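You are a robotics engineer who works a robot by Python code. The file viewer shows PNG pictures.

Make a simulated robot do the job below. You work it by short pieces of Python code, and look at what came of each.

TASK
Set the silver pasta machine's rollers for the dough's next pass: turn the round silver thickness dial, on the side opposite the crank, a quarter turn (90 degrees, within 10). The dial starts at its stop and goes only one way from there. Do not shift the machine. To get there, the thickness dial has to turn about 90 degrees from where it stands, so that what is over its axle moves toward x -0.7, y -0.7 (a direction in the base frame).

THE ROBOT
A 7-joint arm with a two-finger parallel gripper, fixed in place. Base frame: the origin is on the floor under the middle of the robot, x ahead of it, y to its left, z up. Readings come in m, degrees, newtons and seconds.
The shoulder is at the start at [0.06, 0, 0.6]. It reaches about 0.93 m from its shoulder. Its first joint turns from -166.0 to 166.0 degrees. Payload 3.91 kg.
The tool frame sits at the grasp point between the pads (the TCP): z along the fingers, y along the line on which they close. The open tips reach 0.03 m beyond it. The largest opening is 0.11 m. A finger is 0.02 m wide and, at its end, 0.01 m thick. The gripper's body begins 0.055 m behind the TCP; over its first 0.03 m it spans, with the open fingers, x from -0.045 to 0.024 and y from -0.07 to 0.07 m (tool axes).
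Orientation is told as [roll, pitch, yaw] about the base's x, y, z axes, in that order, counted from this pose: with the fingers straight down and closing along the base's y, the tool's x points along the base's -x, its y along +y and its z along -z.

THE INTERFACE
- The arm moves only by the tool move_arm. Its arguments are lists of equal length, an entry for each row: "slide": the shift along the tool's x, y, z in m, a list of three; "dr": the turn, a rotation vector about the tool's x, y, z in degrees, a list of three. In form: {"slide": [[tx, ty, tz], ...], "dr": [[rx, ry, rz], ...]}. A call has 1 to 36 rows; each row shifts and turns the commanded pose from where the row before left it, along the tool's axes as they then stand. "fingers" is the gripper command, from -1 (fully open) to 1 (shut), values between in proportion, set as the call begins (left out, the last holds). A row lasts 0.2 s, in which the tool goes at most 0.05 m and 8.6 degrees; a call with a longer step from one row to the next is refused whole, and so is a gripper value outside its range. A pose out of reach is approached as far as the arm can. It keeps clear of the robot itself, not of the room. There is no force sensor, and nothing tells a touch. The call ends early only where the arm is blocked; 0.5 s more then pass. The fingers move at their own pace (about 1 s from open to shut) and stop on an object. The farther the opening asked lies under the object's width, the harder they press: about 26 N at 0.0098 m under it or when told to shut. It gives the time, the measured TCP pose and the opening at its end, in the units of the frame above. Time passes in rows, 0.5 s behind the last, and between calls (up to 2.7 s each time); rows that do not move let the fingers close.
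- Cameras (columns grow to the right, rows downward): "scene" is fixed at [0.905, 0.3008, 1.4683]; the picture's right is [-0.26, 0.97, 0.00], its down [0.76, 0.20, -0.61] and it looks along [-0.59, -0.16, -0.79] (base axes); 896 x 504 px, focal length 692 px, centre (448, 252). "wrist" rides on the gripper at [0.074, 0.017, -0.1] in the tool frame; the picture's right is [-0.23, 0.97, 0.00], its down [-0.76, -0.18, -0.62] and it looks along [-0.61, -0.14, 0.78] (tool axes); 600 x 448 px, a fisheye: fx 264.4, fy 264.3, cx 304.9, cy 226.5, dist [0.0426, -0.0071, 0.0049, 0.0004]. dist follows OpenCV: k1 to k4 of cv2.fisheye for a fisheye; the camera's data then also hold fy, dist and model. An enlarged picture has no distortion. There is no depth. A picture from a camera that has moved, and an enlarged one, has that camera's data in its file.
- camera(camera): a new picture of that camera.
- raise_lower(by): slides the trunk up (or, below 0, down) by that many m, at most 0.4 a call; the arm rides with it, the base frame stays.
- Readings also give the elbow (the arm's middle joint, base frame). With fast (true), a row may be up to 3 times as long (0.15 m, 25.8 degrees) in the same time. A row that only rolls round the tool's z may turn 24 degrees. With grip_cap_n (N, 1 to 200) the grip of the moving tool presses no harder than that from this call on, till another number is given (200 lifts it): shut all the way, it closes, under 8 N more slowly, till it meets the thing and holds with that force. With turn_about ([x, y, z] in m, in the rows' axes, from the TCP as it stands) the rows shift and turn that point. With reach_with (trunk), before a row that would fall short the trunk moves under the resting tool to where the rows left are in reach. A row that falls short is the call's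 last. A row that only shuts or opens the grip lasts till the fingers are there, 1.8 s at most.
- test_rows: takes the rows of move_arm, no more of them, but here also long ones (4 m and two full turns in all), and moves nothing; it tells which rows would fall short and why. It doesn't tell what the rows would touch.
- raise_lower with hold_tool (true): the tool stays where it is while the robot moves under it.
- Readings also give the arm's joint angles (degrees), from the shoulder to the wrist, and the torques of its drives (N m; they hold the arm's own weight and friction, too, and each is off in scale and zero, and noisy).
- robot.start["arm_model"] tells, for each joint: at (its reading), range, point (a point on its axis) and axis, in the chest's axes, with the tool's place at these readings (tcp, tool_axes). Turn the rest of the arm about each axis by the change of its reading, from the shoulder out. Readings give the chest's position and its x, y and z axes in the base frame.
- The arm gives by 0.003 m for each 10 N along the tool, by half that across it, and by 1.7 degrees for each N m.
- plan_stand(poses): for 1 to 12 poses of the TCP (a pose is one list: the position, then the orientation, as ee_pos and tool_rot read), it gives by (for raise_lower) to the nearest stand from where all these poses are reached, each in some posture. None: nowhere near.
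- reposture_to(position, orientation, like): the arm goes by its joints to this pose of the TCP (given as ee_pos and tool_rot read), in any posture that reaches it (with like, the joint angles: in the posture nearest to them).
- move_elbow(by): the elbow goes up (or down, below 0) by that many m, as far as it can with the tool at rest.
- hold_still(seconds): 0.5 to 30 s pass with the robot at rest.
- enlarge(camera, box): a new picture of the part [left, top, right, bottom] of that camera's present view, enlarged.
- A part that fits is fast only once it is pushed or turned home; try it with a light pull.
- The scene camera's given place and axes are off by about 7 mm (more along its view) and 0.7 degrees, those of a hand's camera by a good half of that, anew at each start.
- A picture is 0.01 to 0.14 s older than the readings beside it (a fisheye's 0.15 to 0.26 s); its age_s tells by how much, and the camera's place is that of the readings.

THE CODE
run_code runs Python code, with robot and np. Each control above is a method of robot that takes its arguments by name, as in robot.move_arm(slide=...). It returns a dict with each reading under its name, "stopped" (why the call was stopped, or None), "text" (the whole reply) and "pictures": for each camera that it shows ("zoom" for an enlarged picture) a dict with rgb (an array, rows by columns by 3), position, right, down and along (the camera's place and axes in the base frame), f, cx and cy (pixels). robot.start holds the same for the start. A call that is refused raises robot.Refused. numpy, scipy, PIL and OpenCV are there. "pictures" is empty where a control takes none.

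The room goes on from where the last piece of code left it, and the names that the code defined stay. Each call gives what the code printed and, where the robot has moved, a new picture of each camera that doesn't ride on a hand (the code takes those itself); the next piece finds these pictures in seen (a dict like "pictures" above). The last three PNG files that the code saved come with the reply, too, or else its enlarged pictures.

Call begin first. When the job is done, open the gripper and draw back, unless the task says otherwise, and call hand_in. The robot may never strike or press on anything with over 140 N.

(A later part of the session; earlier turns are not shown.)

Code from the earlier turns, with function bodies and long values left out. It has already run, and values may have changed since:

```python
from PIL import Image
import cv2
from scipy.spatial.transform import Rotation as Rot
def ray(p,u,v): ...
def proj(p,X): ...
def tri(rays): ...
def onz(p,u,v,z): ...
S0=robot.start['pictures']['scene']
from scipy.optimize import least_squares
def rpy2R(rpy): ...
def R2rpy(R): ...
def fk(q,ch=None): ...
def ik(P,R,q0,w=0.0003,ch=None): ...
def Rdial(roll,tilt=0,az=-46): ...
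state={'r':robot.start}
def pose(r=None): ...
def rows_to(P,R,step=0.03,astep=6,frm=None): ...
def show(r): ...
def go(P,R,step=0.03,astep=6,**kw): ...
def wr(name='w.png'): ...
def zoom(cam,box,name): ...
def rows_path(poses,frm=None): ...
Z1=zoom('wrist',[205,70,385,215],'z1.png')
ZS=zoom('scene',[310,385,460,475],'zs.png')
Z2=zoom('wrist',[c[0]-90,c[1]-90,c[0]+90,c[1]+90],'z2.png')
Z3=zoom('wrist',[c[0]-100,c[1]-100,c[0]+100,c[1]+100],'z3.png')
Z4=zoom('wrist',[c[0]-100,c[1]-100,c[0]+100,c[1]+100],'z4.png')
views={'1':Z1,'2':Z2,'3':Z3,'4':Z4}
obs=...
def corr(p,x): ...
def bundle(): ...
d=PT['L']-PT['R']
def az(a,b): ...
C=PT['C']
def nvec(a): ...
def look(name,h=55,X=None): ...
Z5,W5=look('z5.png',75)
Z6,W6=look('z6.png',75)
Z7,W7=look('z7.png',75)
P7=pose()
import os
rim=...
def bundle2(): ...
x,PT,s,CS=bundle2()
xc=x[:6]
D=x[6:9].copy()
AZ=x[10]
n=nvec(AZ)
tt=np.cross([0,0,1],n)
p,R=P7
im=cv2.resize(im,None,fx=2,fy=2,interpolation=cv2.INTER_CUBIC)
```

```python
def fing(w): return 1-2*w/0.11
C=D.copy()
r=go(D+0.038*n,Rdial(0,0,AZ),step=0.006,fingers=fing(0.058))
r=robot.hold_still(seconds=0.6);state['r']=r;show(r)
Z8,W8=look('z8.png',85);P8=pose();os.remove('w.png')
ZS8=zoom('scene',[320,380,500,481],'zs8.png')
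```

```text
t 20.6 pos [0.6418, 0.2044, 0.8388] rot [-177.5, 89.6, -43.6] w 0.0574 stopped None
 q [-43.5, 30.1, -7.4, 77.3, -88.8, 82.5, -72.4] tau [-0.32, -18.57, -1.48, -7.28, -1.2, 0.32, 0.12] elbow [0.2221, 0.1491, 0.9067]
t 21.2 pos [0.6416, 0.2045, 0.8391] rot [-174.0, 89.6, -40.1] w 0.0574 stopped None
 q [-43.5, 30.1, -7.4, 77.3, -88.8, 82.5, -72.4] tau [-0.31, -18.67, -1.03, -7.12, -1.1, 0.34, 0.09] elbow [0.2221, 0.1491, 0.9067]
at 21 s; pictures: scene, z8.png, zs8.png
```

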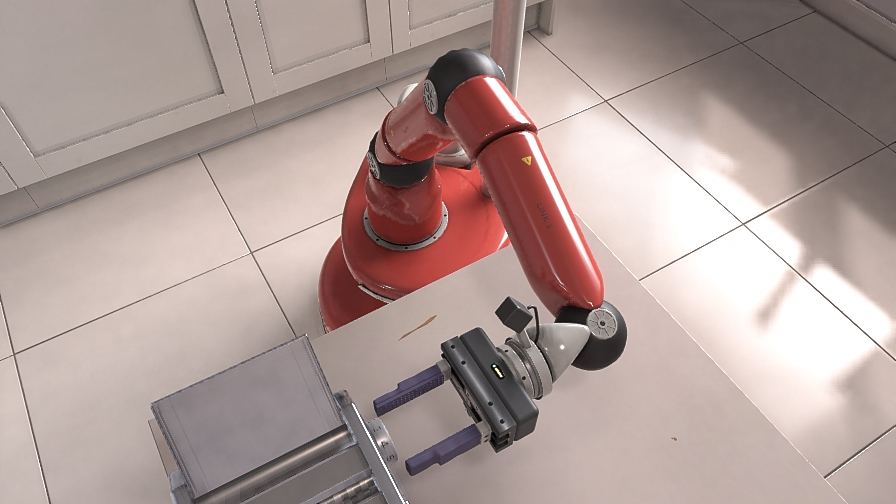

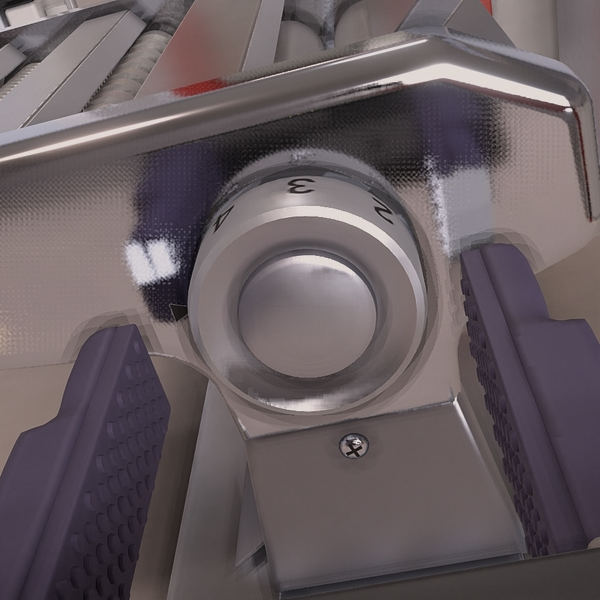

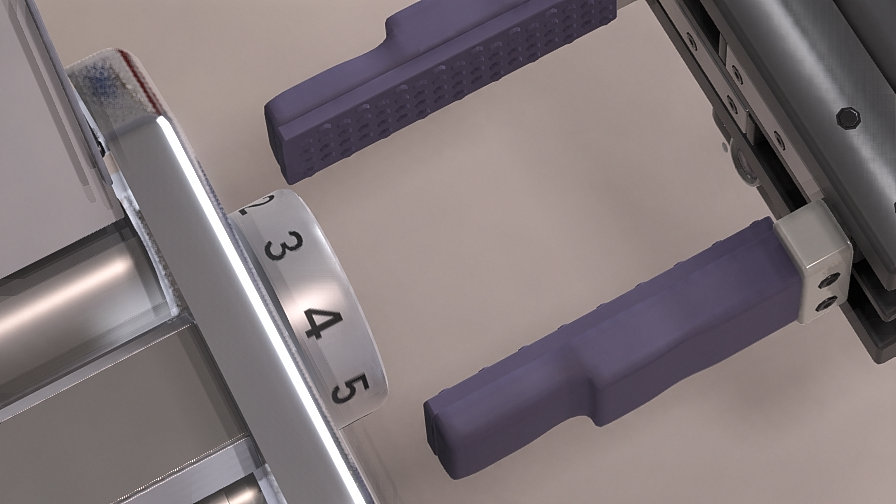

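```python
views['8']=Z8
obs['B']['8']=(354,446);obs['C']['8']=(307,316);obs['n3']['8']=(301,185);obs['n4']['8']=(223,220);obs['n2']['8']=(383,207)
obs['legL']['8']=(246,435);obs['legR']['8']=(456,399)
rim['8']=[(188,312),(305,206),(427,305),(305,412)]
sobs={'n3':(284,246),'n4':(323,324)}
srim=[(303,197),(327,233),(352,284),(373,337),(386,385)]
p8,R8=P8;w8=0.0574
ftip_w=[((0.01,-1),(135,325)),((-0.01,-1),(170,405)),((0.01,1),(461,252)),((-0.01,1),(469,335))]
ftip_s=[((0.01,1),(279,127)),((-0.01,1),(289,184)),((0.01,-1),(424,404))]
def bundle3(azp=-45.5,azs=1.5):
    ks=list(obs);vs=list(views);X0=np.concatenate([PT[k] for k in ks]);nk=len(ks);o0=11+3*nk
    def cams(x):
        c={v:corr(corr(views[v],x[:6]),x[o0+6+6*j:o0+12+6*j]) for j,v in enumerate(vs)};c['s']=corr(ZS8,x[o0:o0+6]);return c
    def f(x):
        res=[x[:3]/0.003,x[3:6]/np.radians(0.35),x[o0:o0+3]/0.006,x[o0+3:o0+6]/np.radians(0.5)]
        cs=cams(x)
        e=x[o0+6:].reshape(-1,6);res+= [(e[:,:3]/0.0005).ravel(),(e[:,3:]/np.radians(0.12)).ravel()]
        for i,k in enumerate(ks):
            for v,uv in obs[k].items(): res.append((proj(cs[v],x[11+3*i:14+3*i])-uv)/1.5)
            if k in sobs: res.append((proj(cs['s'],x[11+3*i:14+3*i])-sobs[k])/2)
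        for (a,b),uv in ftip_w: res.append((proj(corr(Z8,x[:6]),p8+R8@np.array([a*.95,b*w8/2,0.03]))-uv)/3)
        for (a,b),uv in ftip_s: res.append((proj(cs['s'],p8+R8@np.array([a*.95,b*w8/2,0.03]))-uv)/3)
        nn=nvec(x[10]);res.append([(x[10]-azp)/azs])
        for v,l in rim.items():
            for uv in l:
                o,d=ray(cs[v],*uv);X=o+d*((x[6:9]-o)@nn)/(d@nn);res.append([(np.linalg.norm(X-x[6:9])-x[9])/0.0004])
        return np.concatenate(res)
    s=least_squares(f,np.r_[xc,D,0.022,-46,X0,np.zeros(6*len(vs)+6)],x_scale='jac')
    return s.x,{k:s.x[11+3*i:14+3*i] for i,k in enumerate(ks)},s,cams(s.x)
x,PT,s,CS=bundle3();print(x[:6],'rim',x[6:9],x[9],x[10],'rms',np.std(s.fun))
xc=x[:6];D=x[6:9].copy();AZ=x[10];n=nvec(AZ);tt=np.cross([0,0,1],n);RAD=x[9]
for k,v in PT.items(): print(k,v,'n,t,z mm',np.round(1000*np.array([(v-D)@n,(v-D)@tt,v[2]-D[2]]),1))
print(az(PT['R'],PT['L']),az(PT['legR'],PT['legL']))
print('dial in tool',R8.T@(D-p8))
print('highlight',az(onz(CS['s'],162,120,.875),onz(CS['s'],361,500,.875)))
def overlay(Z,cam,name):
    im=Z['rgb'].copy()
    for dep,col in((0,(0,255,0)),(-0.014,(255,0,0))):
        for a in np.radians(np.arange(0,360,6)):
            u=proj(cam,D+dep*n+RAD*(np.cos(a)*tt+np.sin(a)*np.array([0,0,1])));cv2.circle(im,(int(round(u[0])),int(round(u[1]))),1,col,-1)
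    for sx in(-.0095,.0095):
        for sy in(-1,1):
            for zz in np.arange(0.03,-0.03,-0.005):
                u=proj(cam,p8+R8@np.array([sx,sy*w8/2,zz]));cv2.circle(im,(int(round(u[0])),int(round(u[1]))),1,(255,255,0),-1)
    Image.fromarray(im).save(name)
overlay(ZS8,CS['s'],'o1.png');overlay(Z8,corr(Z8,xc),'o2.png')
```

```text
[ 0.0018 -0.0021 -0.003  -0.0132 -0.0028  0.0056] rim [0.6654 0.1797 0.839 ] 0.02172249567280833 -46.322239032492014 rms 0.9491187039015724
A [0.7254 0.2186 0.8621] n,t,z mm [-13.3 -70.2  23.1]
B [0.6748 0.1694 0.7971] n,t,z mm [-14.    0.4 -41.9]
C [0.6664 0.1792 0.8389] n,t,z mm [-1.  -0.3 -0.1]
P [0.6899 0.1891 0.84  ] n,t,z mm [-10.1 -24.2   1. ]
L [0.6919 0.1927 0.754 ] n,t,z mm [ -8.8 -28.1 -85. ]
R [0.6447 0.1515 0.756 ] n,t,z mm [ -6.1  34.5 -83. ]
n3 [0.6671 0.1727 0.8611] n,t,z mm [-6.2  3.6 22.1]
n4 [0.6778 0.183  0.8584] n,t,z mm [ -6.2 -11.3  19.4]
n2 [0.6604 0.161  0.8523] n,t,z mm [-10.   16.6  13.3]
legL [0.6934 0.1842 0.803 ] n,t,z mm [-16.1 -23.4 -36. ]
legR [0.6578 0.152  0.8036] n,t,z mm [-14.8  24.6 -35.4]
41.16034957926896 42.11861410096105
dial in tool [-0.0003  0.      0.0344]
highlight 44.41413497614981
at 21 s; pictures: o1.png, o2.png
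```

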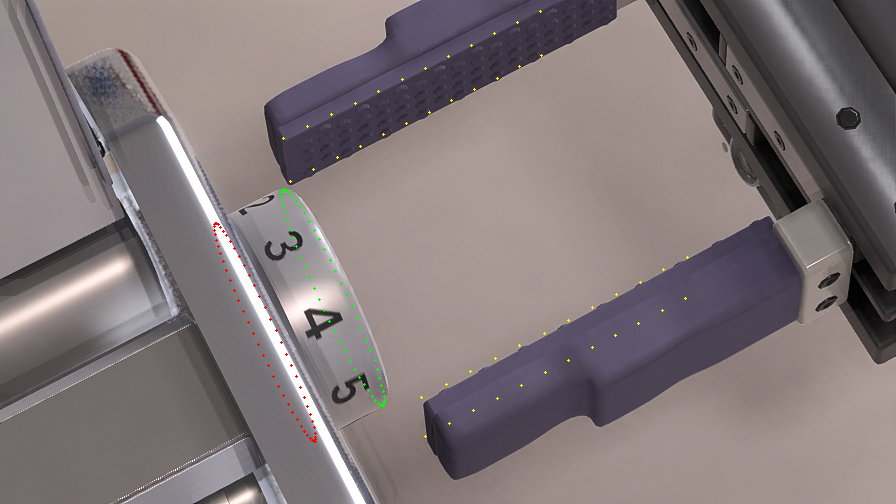

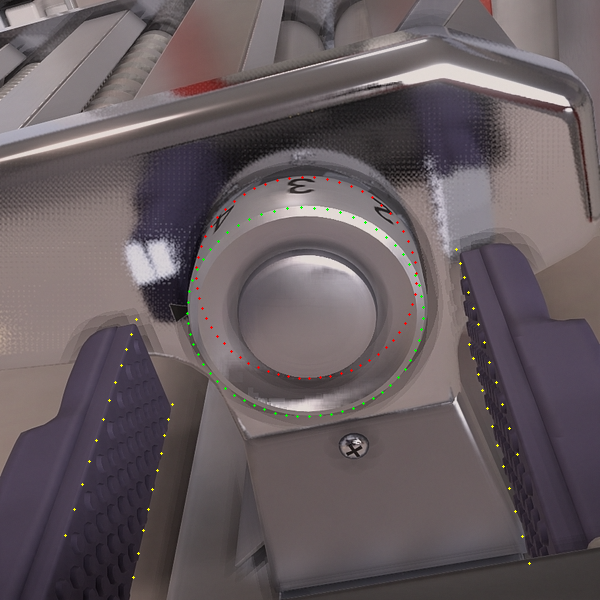

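```python
for o in ({'7':(161,327),'5':(171,205),'8':(169,304),'2':(179,317),'4':(264,298),'1':(261,371)},{'7':(168,346),'5':(160,224),'8':(175,322),'2':(184,330),'4':(258,308),'1':(266,381)}):
    v,e=tri([ray(CS[k],*uv) for k,uv in o.items()]);print(np.round(1000*np.array([(v-D)@n,(v-D)@tt,v[2]-D[2]]),1),np.round(e,4))
r=go(D+0.038*n,Rdial(-45,0,AZ),astep=5)
Z9,W9=look('z9.png',60,D);P9=pose();os.remove('w.png')
ZS9=zoom('scene',[320,380,500,481],'zs9.png')
print('dial in tool',P9[1].T@(D-P9[0]))
p8,R8=P9;overlay(Z9,corr(Z9,xc),'o2.png')
```

```text
[-13.1 -28.3   2.6] [0.0009 0.0005 0.0003 0.0003 0.0002 0.0008]
[-12.  -28.2  -1.5] [0.0006 0.0005 0.0002 0.0003 0.0005 0.0003]
t 23.6 pos [0.6385, 0.2099, 0.839] rot [89.8, 45.1, -136.4] w 0.0574 stopped None
 q [-43.8, 30.0, -7.1, 77.1, -88.2, 82.9, -117.8] tau [0.35, -18.52, -0.87, -7.54, -1.07, 0.3, 0.04] elbow [0.2214, 0.1495, 0.9081]
dial in tool [-0.0009  0.0011  0.0404]
at 24 s; pictures: scene, z9.png, zs9.png, o2.png
```

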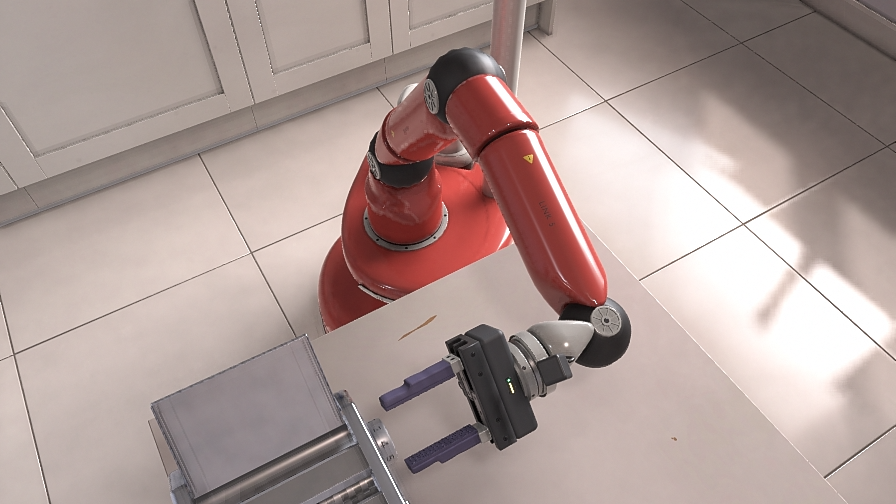

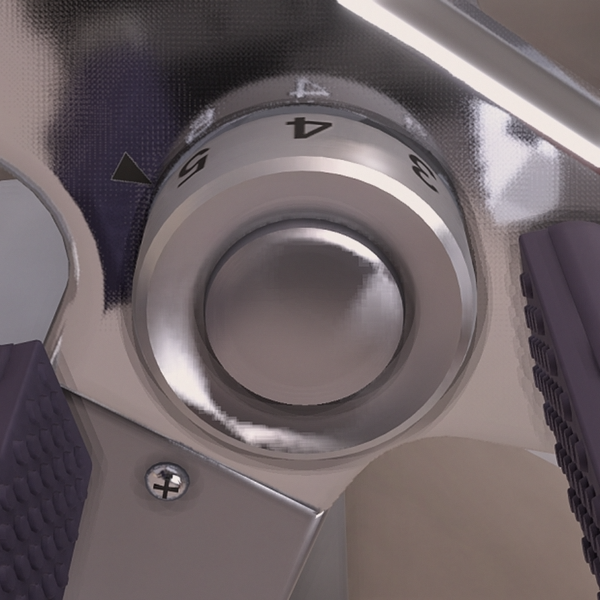

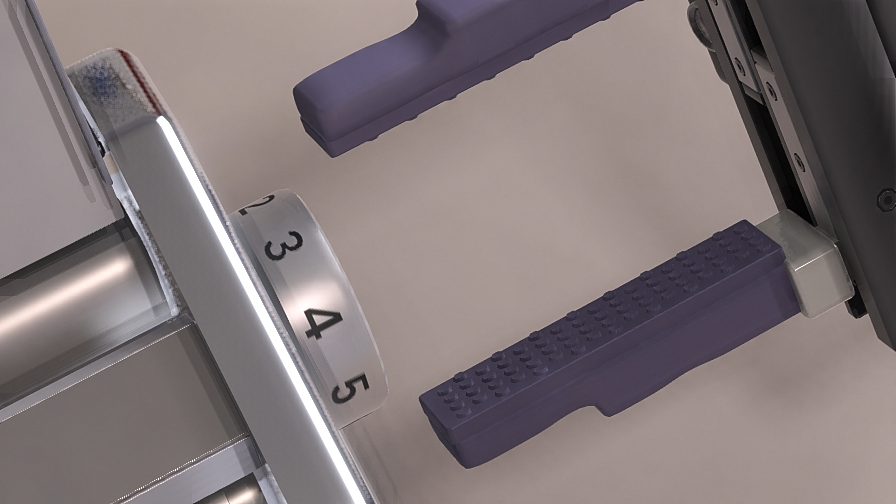

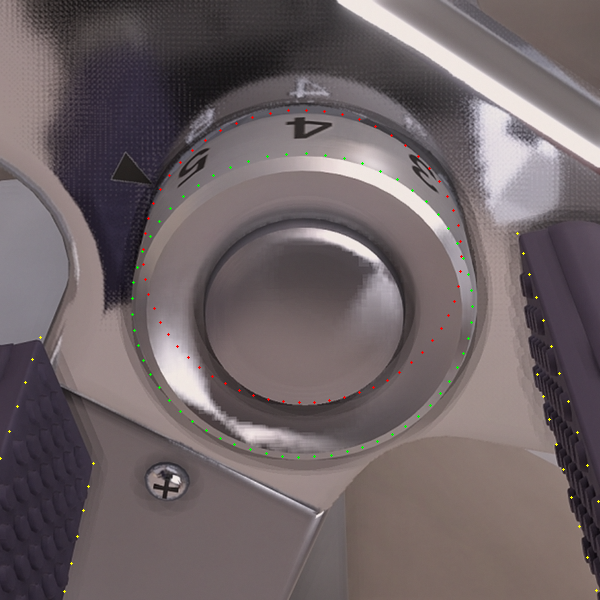

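```python
def rep():
    p,R=pose();print('dial in tool mm',np.round(1000*R.T@(D-p),1),'rot err',np.round(Rot.from_matrix(Rdial(0,0,AZ).T@R).as_euler('ZYX',degrees=True),2))
r=go(D+0.026*n,Rdial(-45,0,AZ),step=0.003);rep()
r=go(D+0.021*n,Rdial(-45,0,AZ),step=0.002);rep()
r=robot.hold_still(seconds=0.5);state['r']=r;rep()
Z10,W10=look('z.png',70,D);os.remove('w.png');os.remove('z.png')
ZS10=zoom('scene',[320,380,500,481],'zs10.png')
p8,R8=pose();overlay(Z10,corr(Z10,xc),'o2.png')
```

```text
t 24.9 pos [0.6487, 0.1962, 0.8393] rot [89.7, 45.3, -136.4] w 0.0574 stopped None
 q [-42.5, 29.9, -7.6, 77.3, -88.5, 81.3, -117.5] tau [-0.16, -18.69, -1.37, -6.92, -1.16, 0.24, 0.13] elbow [0.2244, 0.1446, 0.9064]
dial in tool mm [ 0.3 -0.6 23.5] rot err [-44.7   -0.05   0.24]
t 25.9 pos [0.6505, 0.1953, 0.839] rot [90.3, 44.8, -136.4] w 0.0574 stopped None
 q [-42.5, 30.5, -7.8, 76.6, -88.6, 81.6, -118.0] tau [-0.28, -18.75, -1.34, -6.71, -1.14, 0.39, 0.12] elbow [0.2266, 0.1446, 0.9049]
dial in tool mm [ 0.  -0.1 21.6] rot err [-45.2   -0.06  -0.35]
dial in tool mm [ 0.2 -0.1 21.2] rot err [-45.2   -0.06  -0.35]
at 26 s; pictures: scene, zs10.png, o2.png
```

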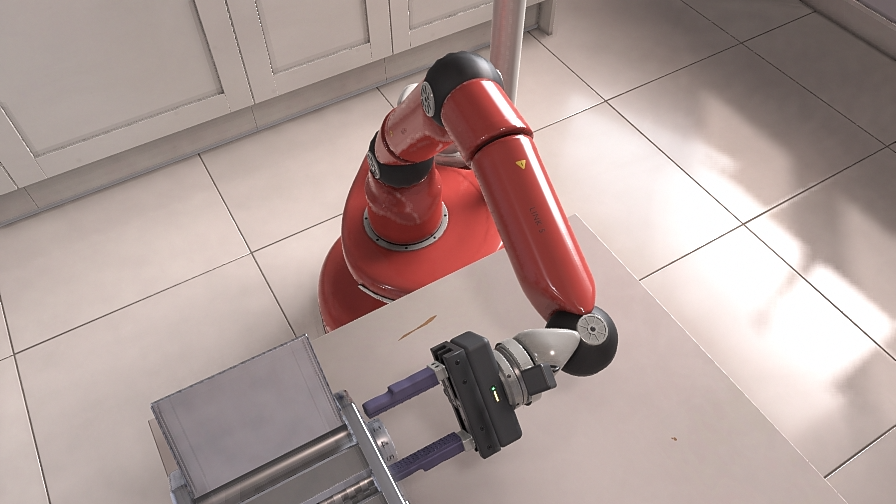

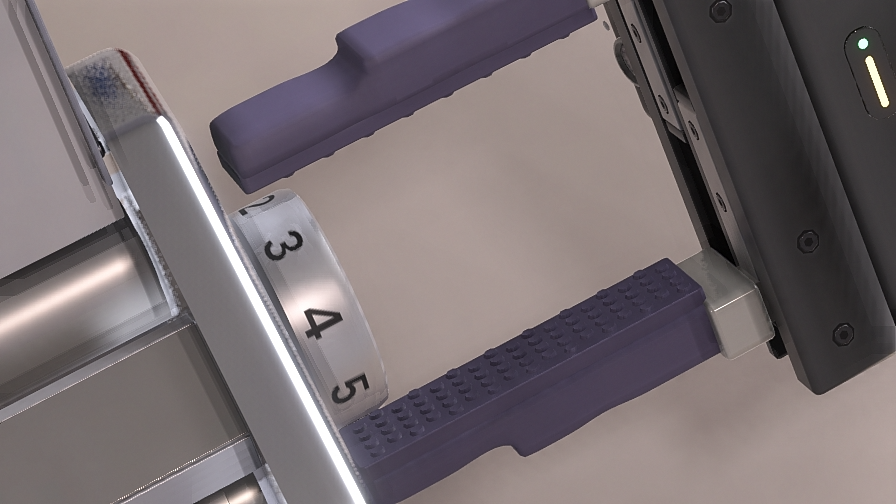

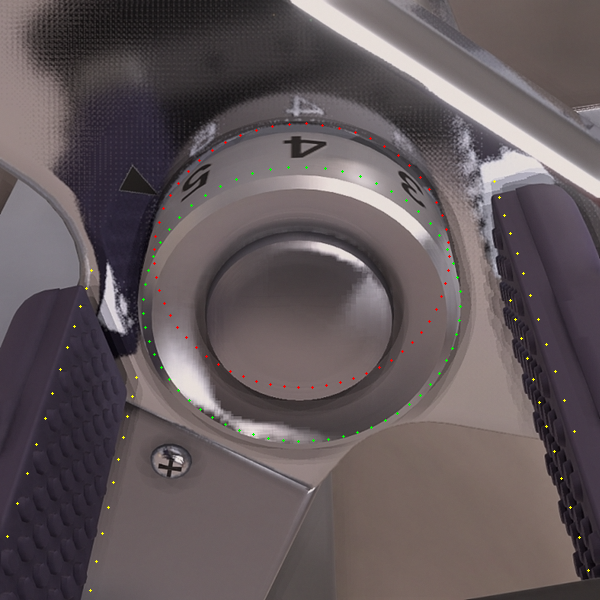

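```python
for Z,W,P in ((Z7,W7,P7),(Z8,W8,P8),(Z9,W9,P9),(Z10,W10,pose())):
    p,R=P
    for q in (Z,W): print(np.round(1000*R.T@(q['position']-p),1),R.T@q['along'],R.T@q['right'],q['f'],q['cx'],q['cy'],q['age_s'])
r=robot.hold_still(seconds=0.5);state['r']=r;show(r);rep()
Z10,W10=look('z.png',70,D);os.remove('w.png');os.remove('z.png')
p8,R8=pose();overlay(Z10,corr(Z10,xc),'o2.png')
im=cv2.resize(W10['rgb'][120:300,210:410],None,fx=4,fy=4,interpolation=cv2.INTER_CUBIC);Image.fromarray(im).save('wc.png')
```

```text
[  72.5   16.2 -100.8] [-0.6057 -0.1428  0.7827] [-0.227   0.9739  0.0021] 947.2 320.6 552.9 0.186
[  72.5   16.2 -100.8] [-0.6057 -0.1428  0.7827] [-0.227   0.9739  0.0021] 264.4 304.9 226.5 0.186
[  72.2   17.4 -100.9] [-0.6078 -0.1427  0.7811] [-0.2278  0.9738  0.0008] 837.7 314.6 462.3 0.189
[  72.2   17.4 -100.9] [-0.6078 -0.1427  0.7811] [-0.2278  0.9738  0.0008] 264.4 304.9 226.5 0.189
[ 71.7  17.2 -99.5] [-0.6064 -0.1435  0.7822] [-0.2282  0.9736  0.0019] 1236.2 304.5 544.0 0.195
[ 71.7  17.2 -99.5] [-0.6064 -0.1435  0.7822] [-0.2282  0.9736  0.0019] 264.4 304.9 226.5 0.195
[  71.6   15.8 -102.6] [-0.6069 -0.1406  0.7822] [-0.2269  0.9739 -0.0009] 1056.1 308.3 459.8 0.194
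[  71.6   15.8 -102.6] [-0.6069 -0.1406  0.7822] [-0.2269  0.9739 -0.0009] 264.4 304.9 226.5 0.194
t 26.9 pos [0.6507, 0.195, 0.8389] rot [90.3, 44.8, -136.4] w 0.0574 stopped None
 q [-42.4, 30.4, -7.8, 76.6, -88.6, 81.6, -118.0] tau [-0.15, -18.55, -1.31, -7.33, -1.14, 0.31, 0.08] elbow [0.224, 0.1499, 0.9036]
dial in tool mm [ 0.2 -0.1 21.2] rot err [-45.2   -0.06  -0.35]
at 27 s; pictures: scene, o2.png, wc.png
```

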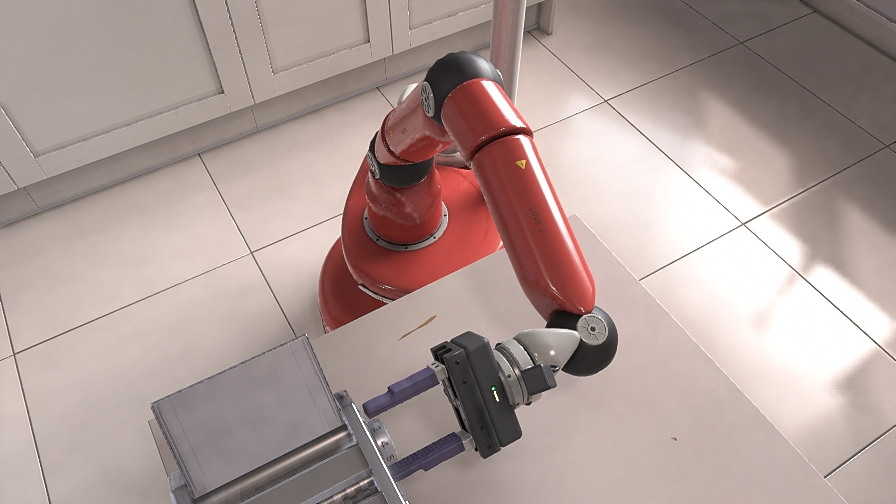

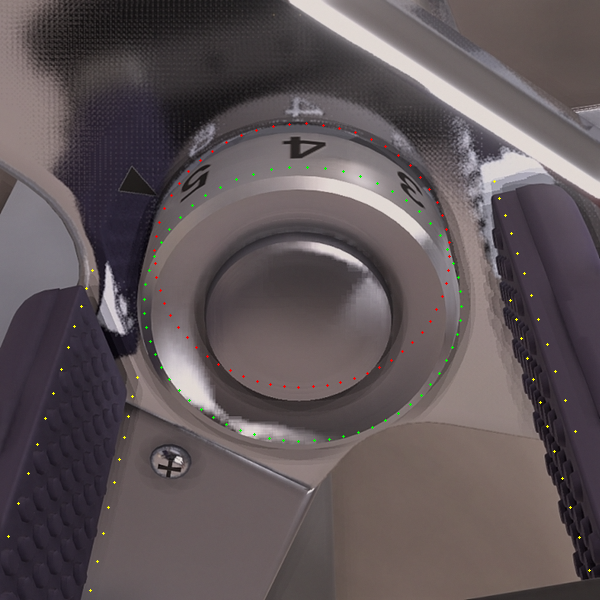

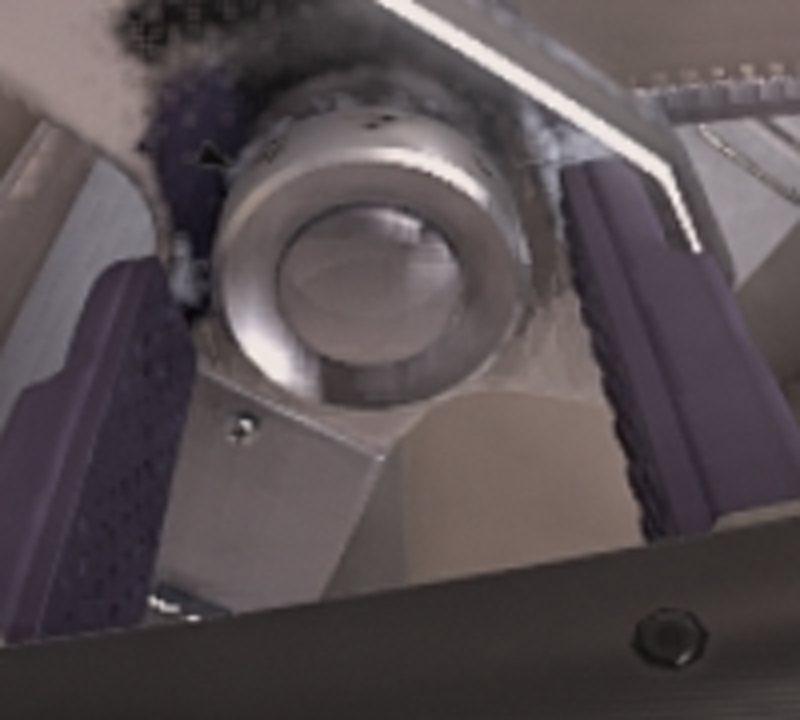

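```python
r=robot.move_arm(slide=[[0,0,0]]*5,dr=[[0,0,0]]*5,fingers=1,grip_cap_n=20);state['r']=r;show(r);rep()
Z11,W11=look('z11.png',70,D);os.remove('w.png')
ZS11=zoom('scene',[320,380,500,481],'zs11.png')
def shift(a,b,box=(60,40,200,200)):
    g=lambda z:cv2.cvtColor(z['rgb'],cv2.COLOR_RGB2GRAY).astype(np.float32)[box[1]:box[3],box[0]:box[2]]
    A,B=g(a),g(b);return cv2.phaseCorrelate(A,B,cv2.createHanningWindow(A.shape[::-1],cv2.CV_32F))
print(shift(ZS8,ZS11),shift(ZS8,ZS11,(20,280,280,500)))
```

```text
t 28.5 pos [0.6493, 0.1952, 0.8391] rot [90.6, 44.8, -136.0] w 0.0442 stopped None
 q [-42.5, 30.3, -7.9, 77.0, -88.9, 81.4, -117.9] tau [-0.78, -16.72, -0.46, -6.39, -0.53, -0.01, 0.06] elbow [0.224, 0.1499, 0.9036]
dial in tool mm [ 0.5 -0.9 22.3] rot err [-45.2    0.23  -0.37]
((-0.024226348262416764, -0.0323722199683516), 0.999733285812868) ((-0.0017251384559244798, 0.4916420567663522), 1.019241702609592)
at 29 s; pictures: scene, z11.png, zs11.png
```

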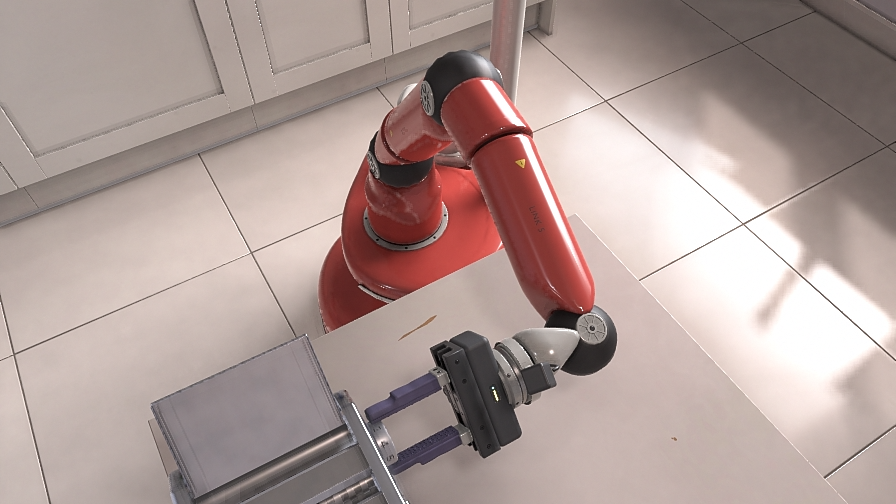

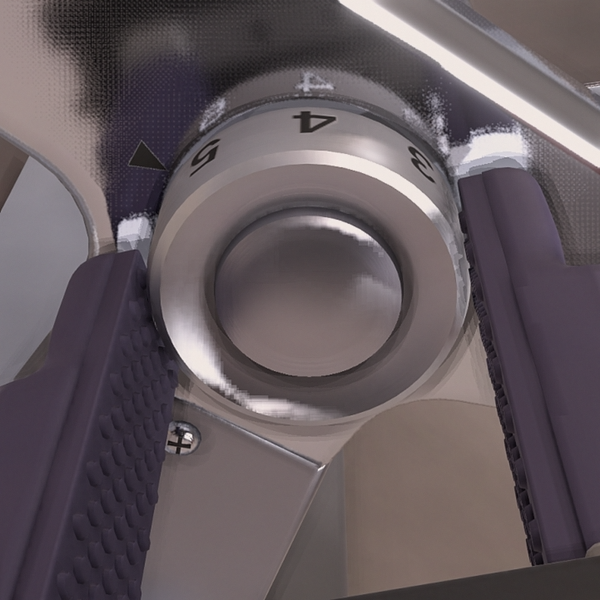

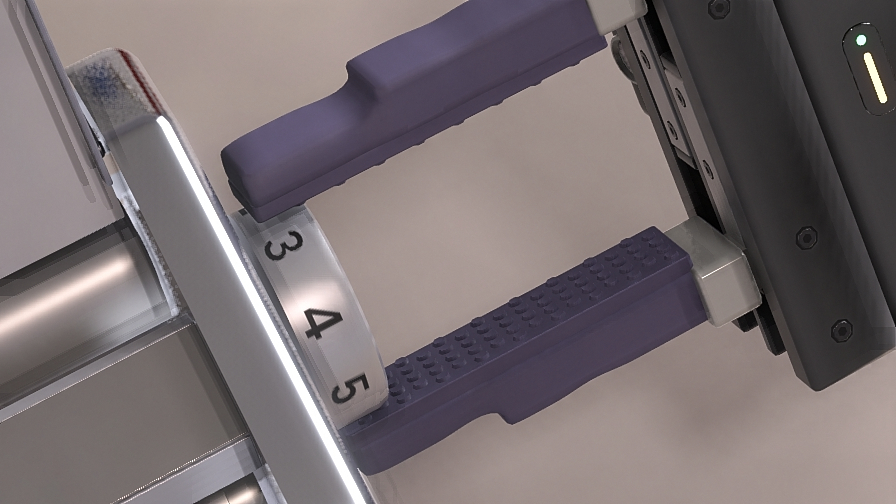

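```python
def turn(a,stepdeg=3):
    k=int(np.ceil(abs(a)/stepdeg))
    r=robot.move_arm(slide=[[0,0,0]]*k,dr=[[0,0,a/k]]*k);state['r']=r;show(r);rep()
turn(24)
Z12,W12=look('z12.png',70,D);os.remove('w.png')
ZS12=zoom('scene',[320,380,500,481],'zs12.png')
print(shift(ZS8,ZS12),shift(ZS8,ZS12,(20,280,280,500)))
```

```text
t 30.5 pos [0.6497, 0.1956, 0.8389] rot [90.7, 68.7, -135.9] w 0.0442 stopped None
 q [-42.6, 30.5, -8.1, 76.6, -88.6, 81.4, -94.1] tau [-0.99, -18.12, -0.66, -7.42, -1.23, 0.06, 0.11] elbow [0.2261, 0.1473, 0.9042]
dial in tool mm [ 0.2 -0.4 22.4] rot err [-21.3    0.15  -0.31]
((-0.011800354991251538, -0.019858470908431514), 1.007247728606065) ((0.2117300128776094, 0.673255953536156), 0.9249288759584781)
at 30 s; pictures: scene, z12.png, zs12.png
```

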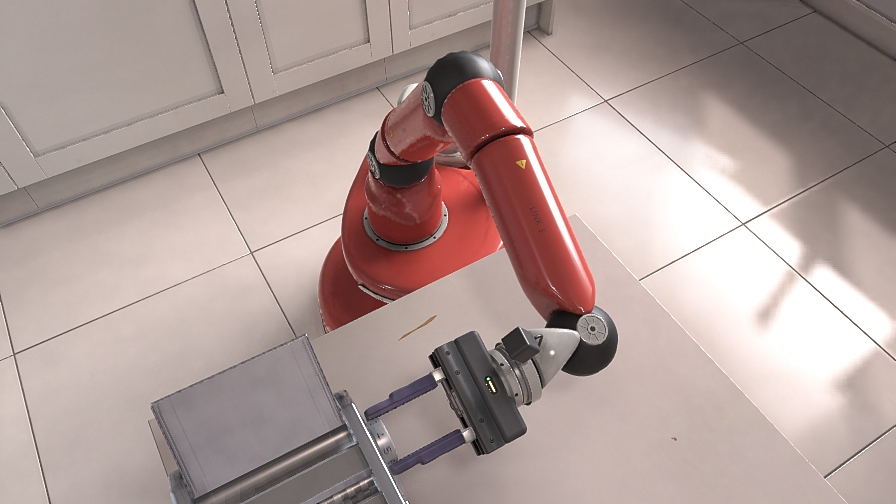

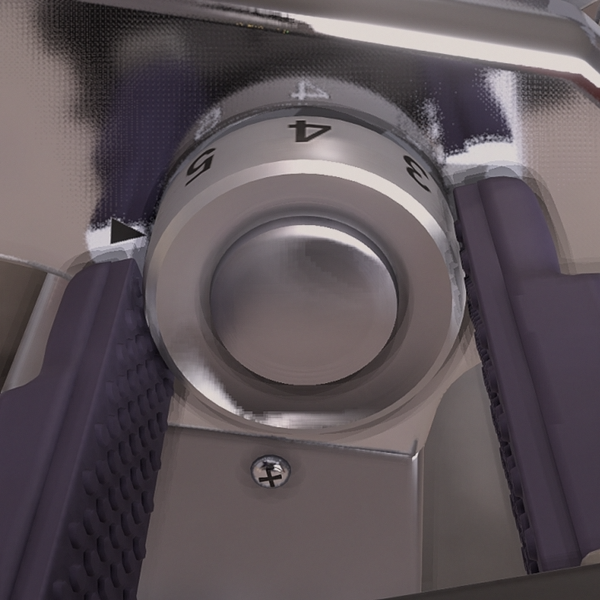

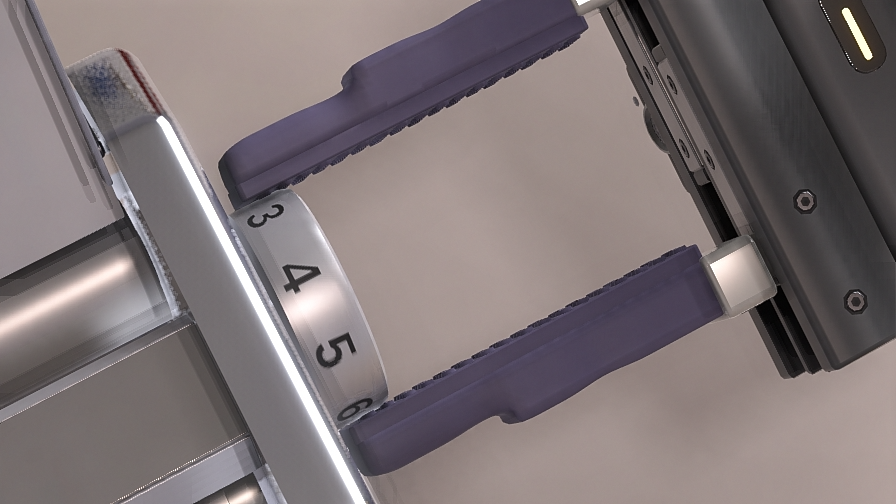

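```python
turn(33)
ZS13=zoom('scene',[320,380,500,481],'zs13.png')
sh=shift(ZS8,ZS13);print(sh)
if np.hypot(*sh[0])<3 and state['r']['stopped'] is None and state['r']['gripper_width']>0.04:
    turn(33)
Z14,W14=look('z14.png',70,D);os.remove('w.png')
ZS14=zoom('scene',[320,380,500,481],'zs14.png')
print(shift(ZS8,ZS14),shift(ZS8,ZS14,(20,280,280,500)))
```

```text
t 32.9 pos [0.6515, 0.1945, 0.8391] rot [-90.8, 78.5, 42.6] w 0.0442 stopped None
 q [-42.9, 30.5, -8.5, 76.5, -88.3, 81.3, -61.4] tau [-0.94, -18.76, -1.25, -7.21, -0.9, 0.74, 0.13] elbow [0.2261, 0.1473, 0.9042]
dial in tool mm [-0.1  0.1 20.3] rot err [11.5   0.21 -0.26]
((-0.020070667296138822, 0.03458099991516406), 1.0241929514540566)
t 35.5 pos [0.6518, 0.1948, 0.8394] rot [-90.1, 45.5, 43.6] w 0.0442 stopped None
 q [-41.7, 30.4, -6.6, 76.5, -89.0, 81.8, -28.4] tau [0.03, -18.75, -1.64, -6.5, -0.74, 0.88, 0.09] elbow [0.229, 0.1431, 0.9032]
dial in tool mm [ 0.1  0.7 20.3] rot err [44.5   0.05  0.04]
((-0.040181455288717416, -0.040139843700146116), 1.0096704067455398) ((-0.6396453400091673, -0.014856100528163552), 0.26846717960059396)
at 35 s; pictures: scene, zs13.png, z14.png, zs14.png
```

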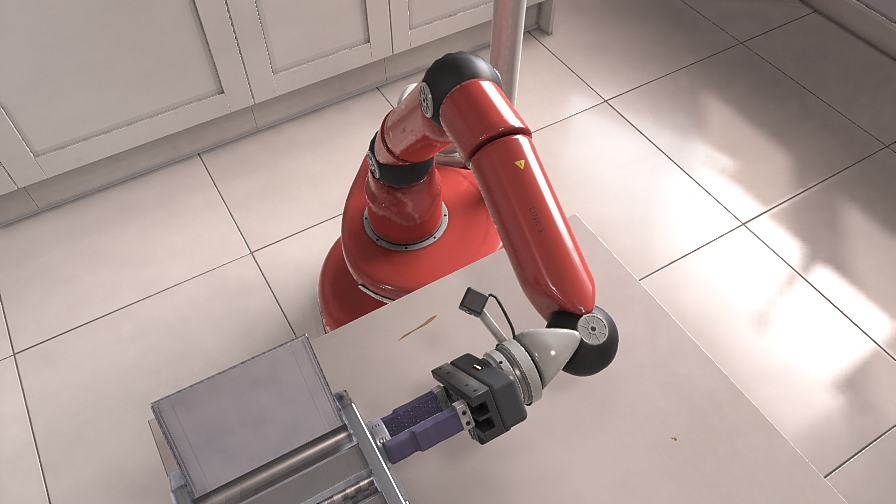

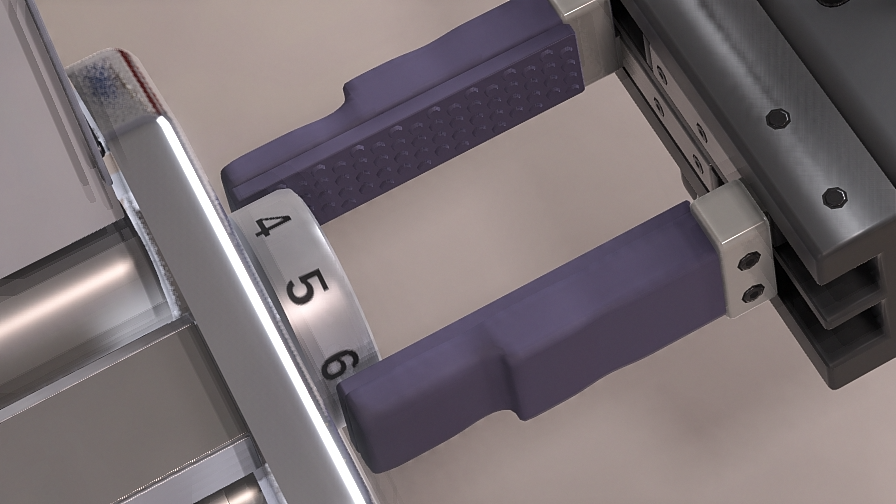

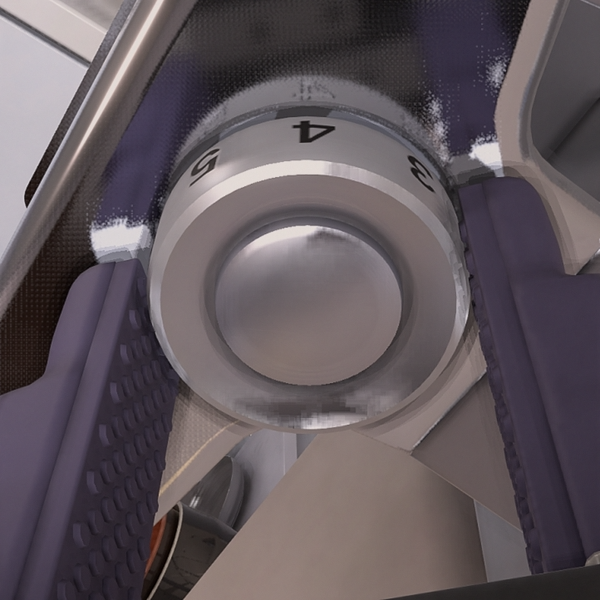

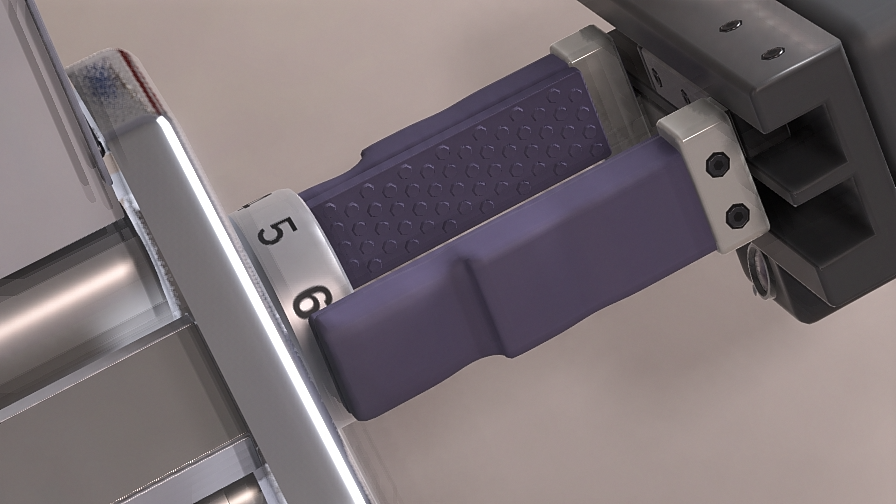

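```python
r=robot.move_arm(slide=[[0,0,0]]*4,dr=[[0,0,0]]*4,fingers=fing(0.066));state['r']=r;show(r)
assert r['gripper_width']>0.06
r=robot.move_arm(slide=[[0,0,-0.005]]*9,dr=[[0,0,0]]*9);state['r']=r;show(r);rep()
Z15,W15=look('z15.png',75,D)
r=go(D+0.065*n,Rdial(0,0,AZ),fingers=-1)
Z16,W16=look('z16.png',75,D);os.remove('w.png')
ZS16=zoom('scene',[320,380,500,481],'zs16.png')
print(shift(ZS8,ZS16),shift(ZS8,ZS16,(20,280,280,500)))
```

```text
t 37.0 pos [0.651, 0.1942, 0.8394] rot [-90.1, 45.6, 43.6] w 0.0662 stopped None
 q [-41.6, 30.3, -6.6, 76.7, -89.0, 81.8, -28.4] tau [-0.01, -18.38, -1.35, -7.37, -1.14, 0.34, 0.09] elbow [0.2286, 0.1417, 0.9031]
t 39.3 pos [0.6185, 0.227, 0.8393] rot [-90.1, 45.6, 43.6] w 0.0662 stopped None
 q [-45.6, 29.7, -5.6, 77.7, -88.2, 86.5, -28.1] tau [0.13, -17.67, -1.16, -7.45, -1.15, 0.3, 0.05] elbow [0.2174, 0.1522, 0.9082]
dial in tool mm [-1.2 -0.7 66.6] rot err [44.4   0.05  0.04]
t 41.3 pos [0.6208, 0.2274, 0.8378] rot [0.7, 90.0, 134.3] w 0.1101 stopped None
 q [-45.4, 29.9, -5.6, 77.5, -88.2, 86.3, -72.6] tau [-0.3, -18.33, -1.15, -7.44, -1.07, 0.32, 0.1] elbow [0.2133, 0.1532, 0.9066]
((0.007457701122760341, 0.040610037922093056), 0.9842599142342806) ((0.18614190340849746, 0.8244556980933311), 0.6231028194976932)
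at 41 s; pictures: scene, z15.png, z16.png, zs16.png
```

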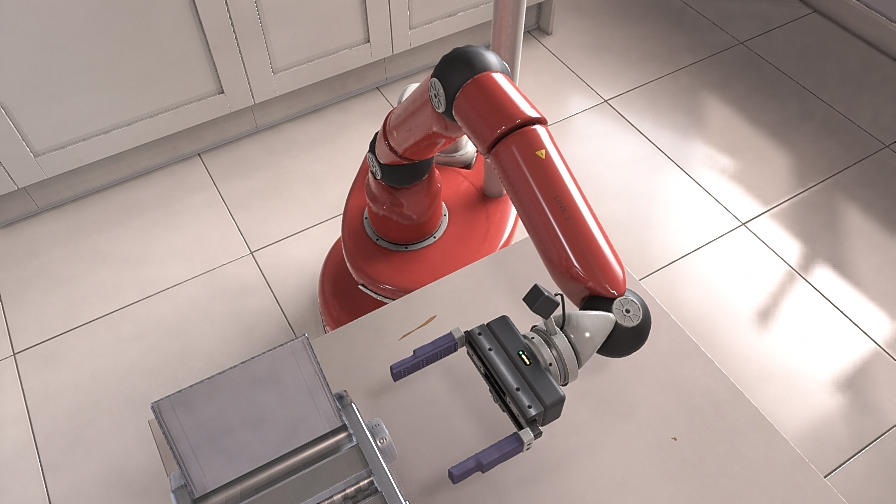

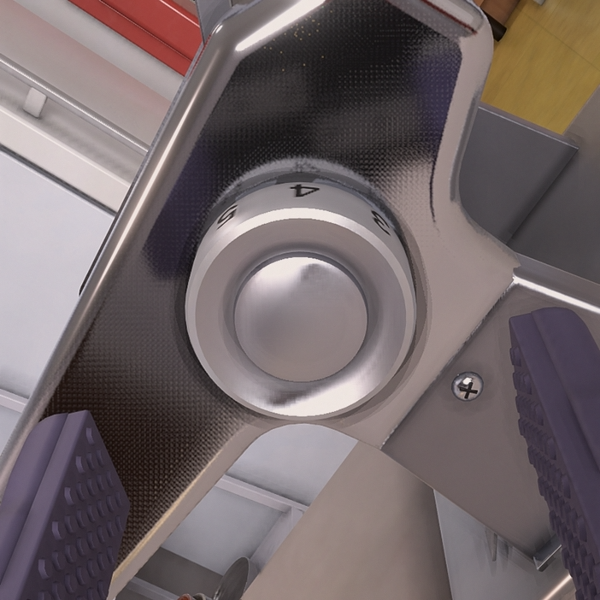

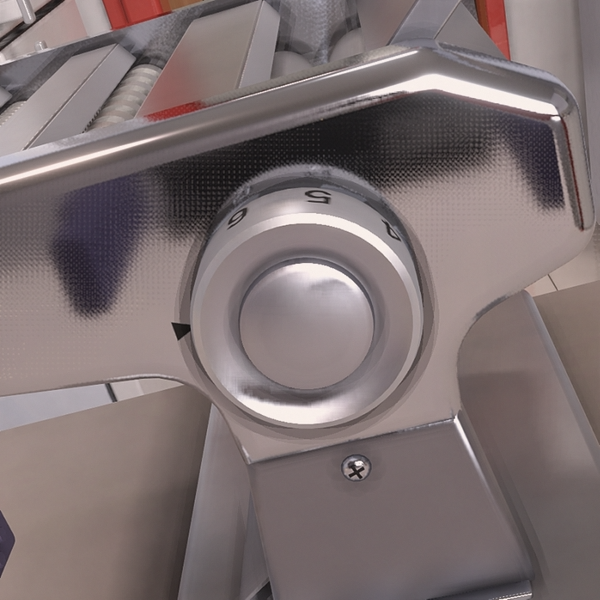

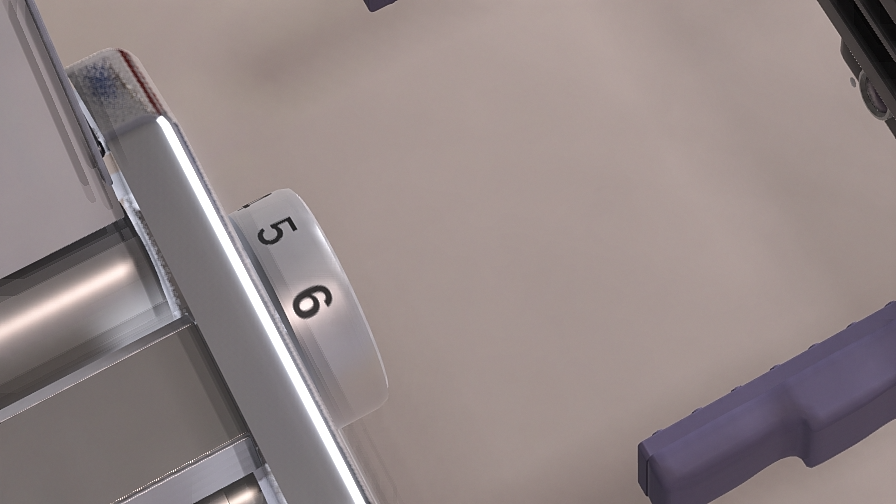

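```python
def ang(cam,u,v,rad=0.0225):
    o,d=ray(cam,u,v);up=np.array([0,0,1.])
    a=np.array([(o-D)@tt,(o-D)@up]);b=np.array([d@tt,d@up])
    t=(-(a@b)-np.sqrt((a@b)**2-(b@b)*(a@a-rad**2)))/(b@b);y=a+t*b
    return np.degrees(np.arctan2(y[0],y[1]))
print('toward',tt)
b=[ang(CS['s'],*uv) for uv in((284,246),(323,324),(350,390))];a=[ang(CS['s'],*uv) for uv in((277,232),(312,302))]
print('before 3,4,5',b,'after 5,6',a,'turn',a[0]-b[2])
r=go(D+0.14*n+np.array([0,0,0.06]),Rdial(0,5,AZ),step=0.015)
r=robot.hold_still(seconds=2);state['r']=r
ZS17=zoom('scene',[320,380,500,481],'zs17.png');wr('w17.png')
print(shift(ZS8,ZS17),shift(ZS16,ZS17,(240,190,380,400)))
```

```text
toward [-0.7232 -0.6906  0.    ]
before 3,4,5 [np.float64(9.878587211082989), np.float64(-31.125618489015324), np.float64(-67.93154639526244)] after 5,6 [np.float64(18.865710117804763), np.float64(-20.066883508038796)] turn 86.79725651306721
t 43.3 pos [0.57, 0.2803, 0.9005] rot [-1.7, 85.1, 131.9] w 0.1101 stopped None
 q [-51.0, 29.0, -2.8, 65.8, -83.3, 94.4, -84.5] tau [0.27, -18.15, -1.38, -6.83, -1.28, 0.03, 0.08] elbow [0.197, 0.168, 0.9105]
((0.05049195536446405, -0.028715572435359604), 0.991190341860056) ((0.06323976246517304, -0.010575660471587867), 0.9910833035967478)
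at 45 s; pictures: scene, zs17.png, w17.png
```

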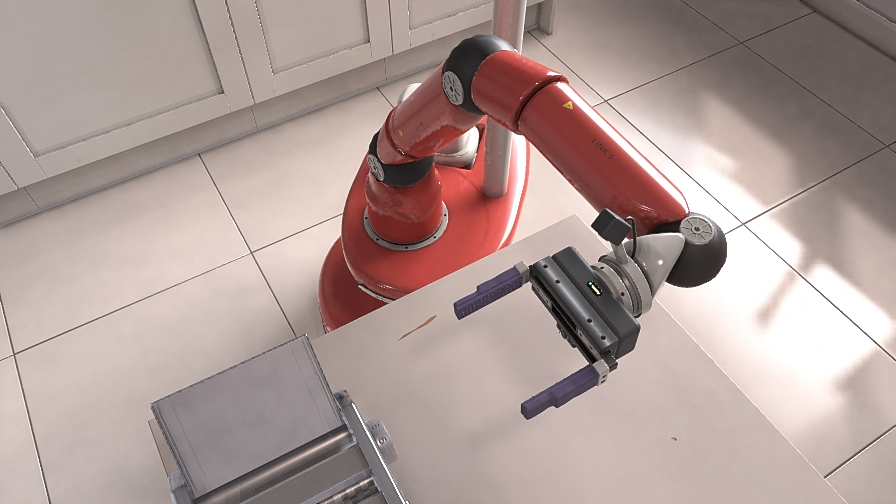

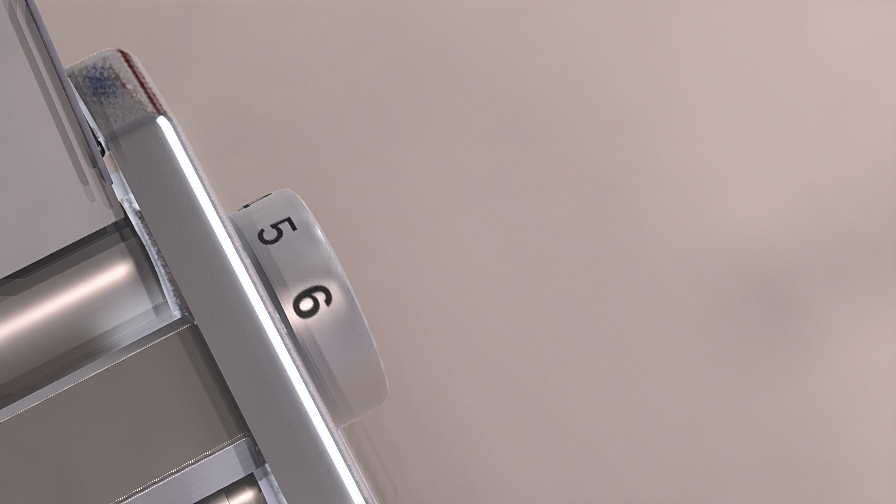

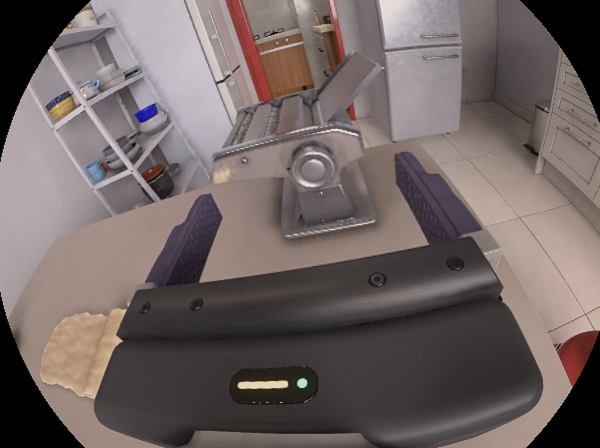

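Request:
hand_in()

```text
Handed in.
```

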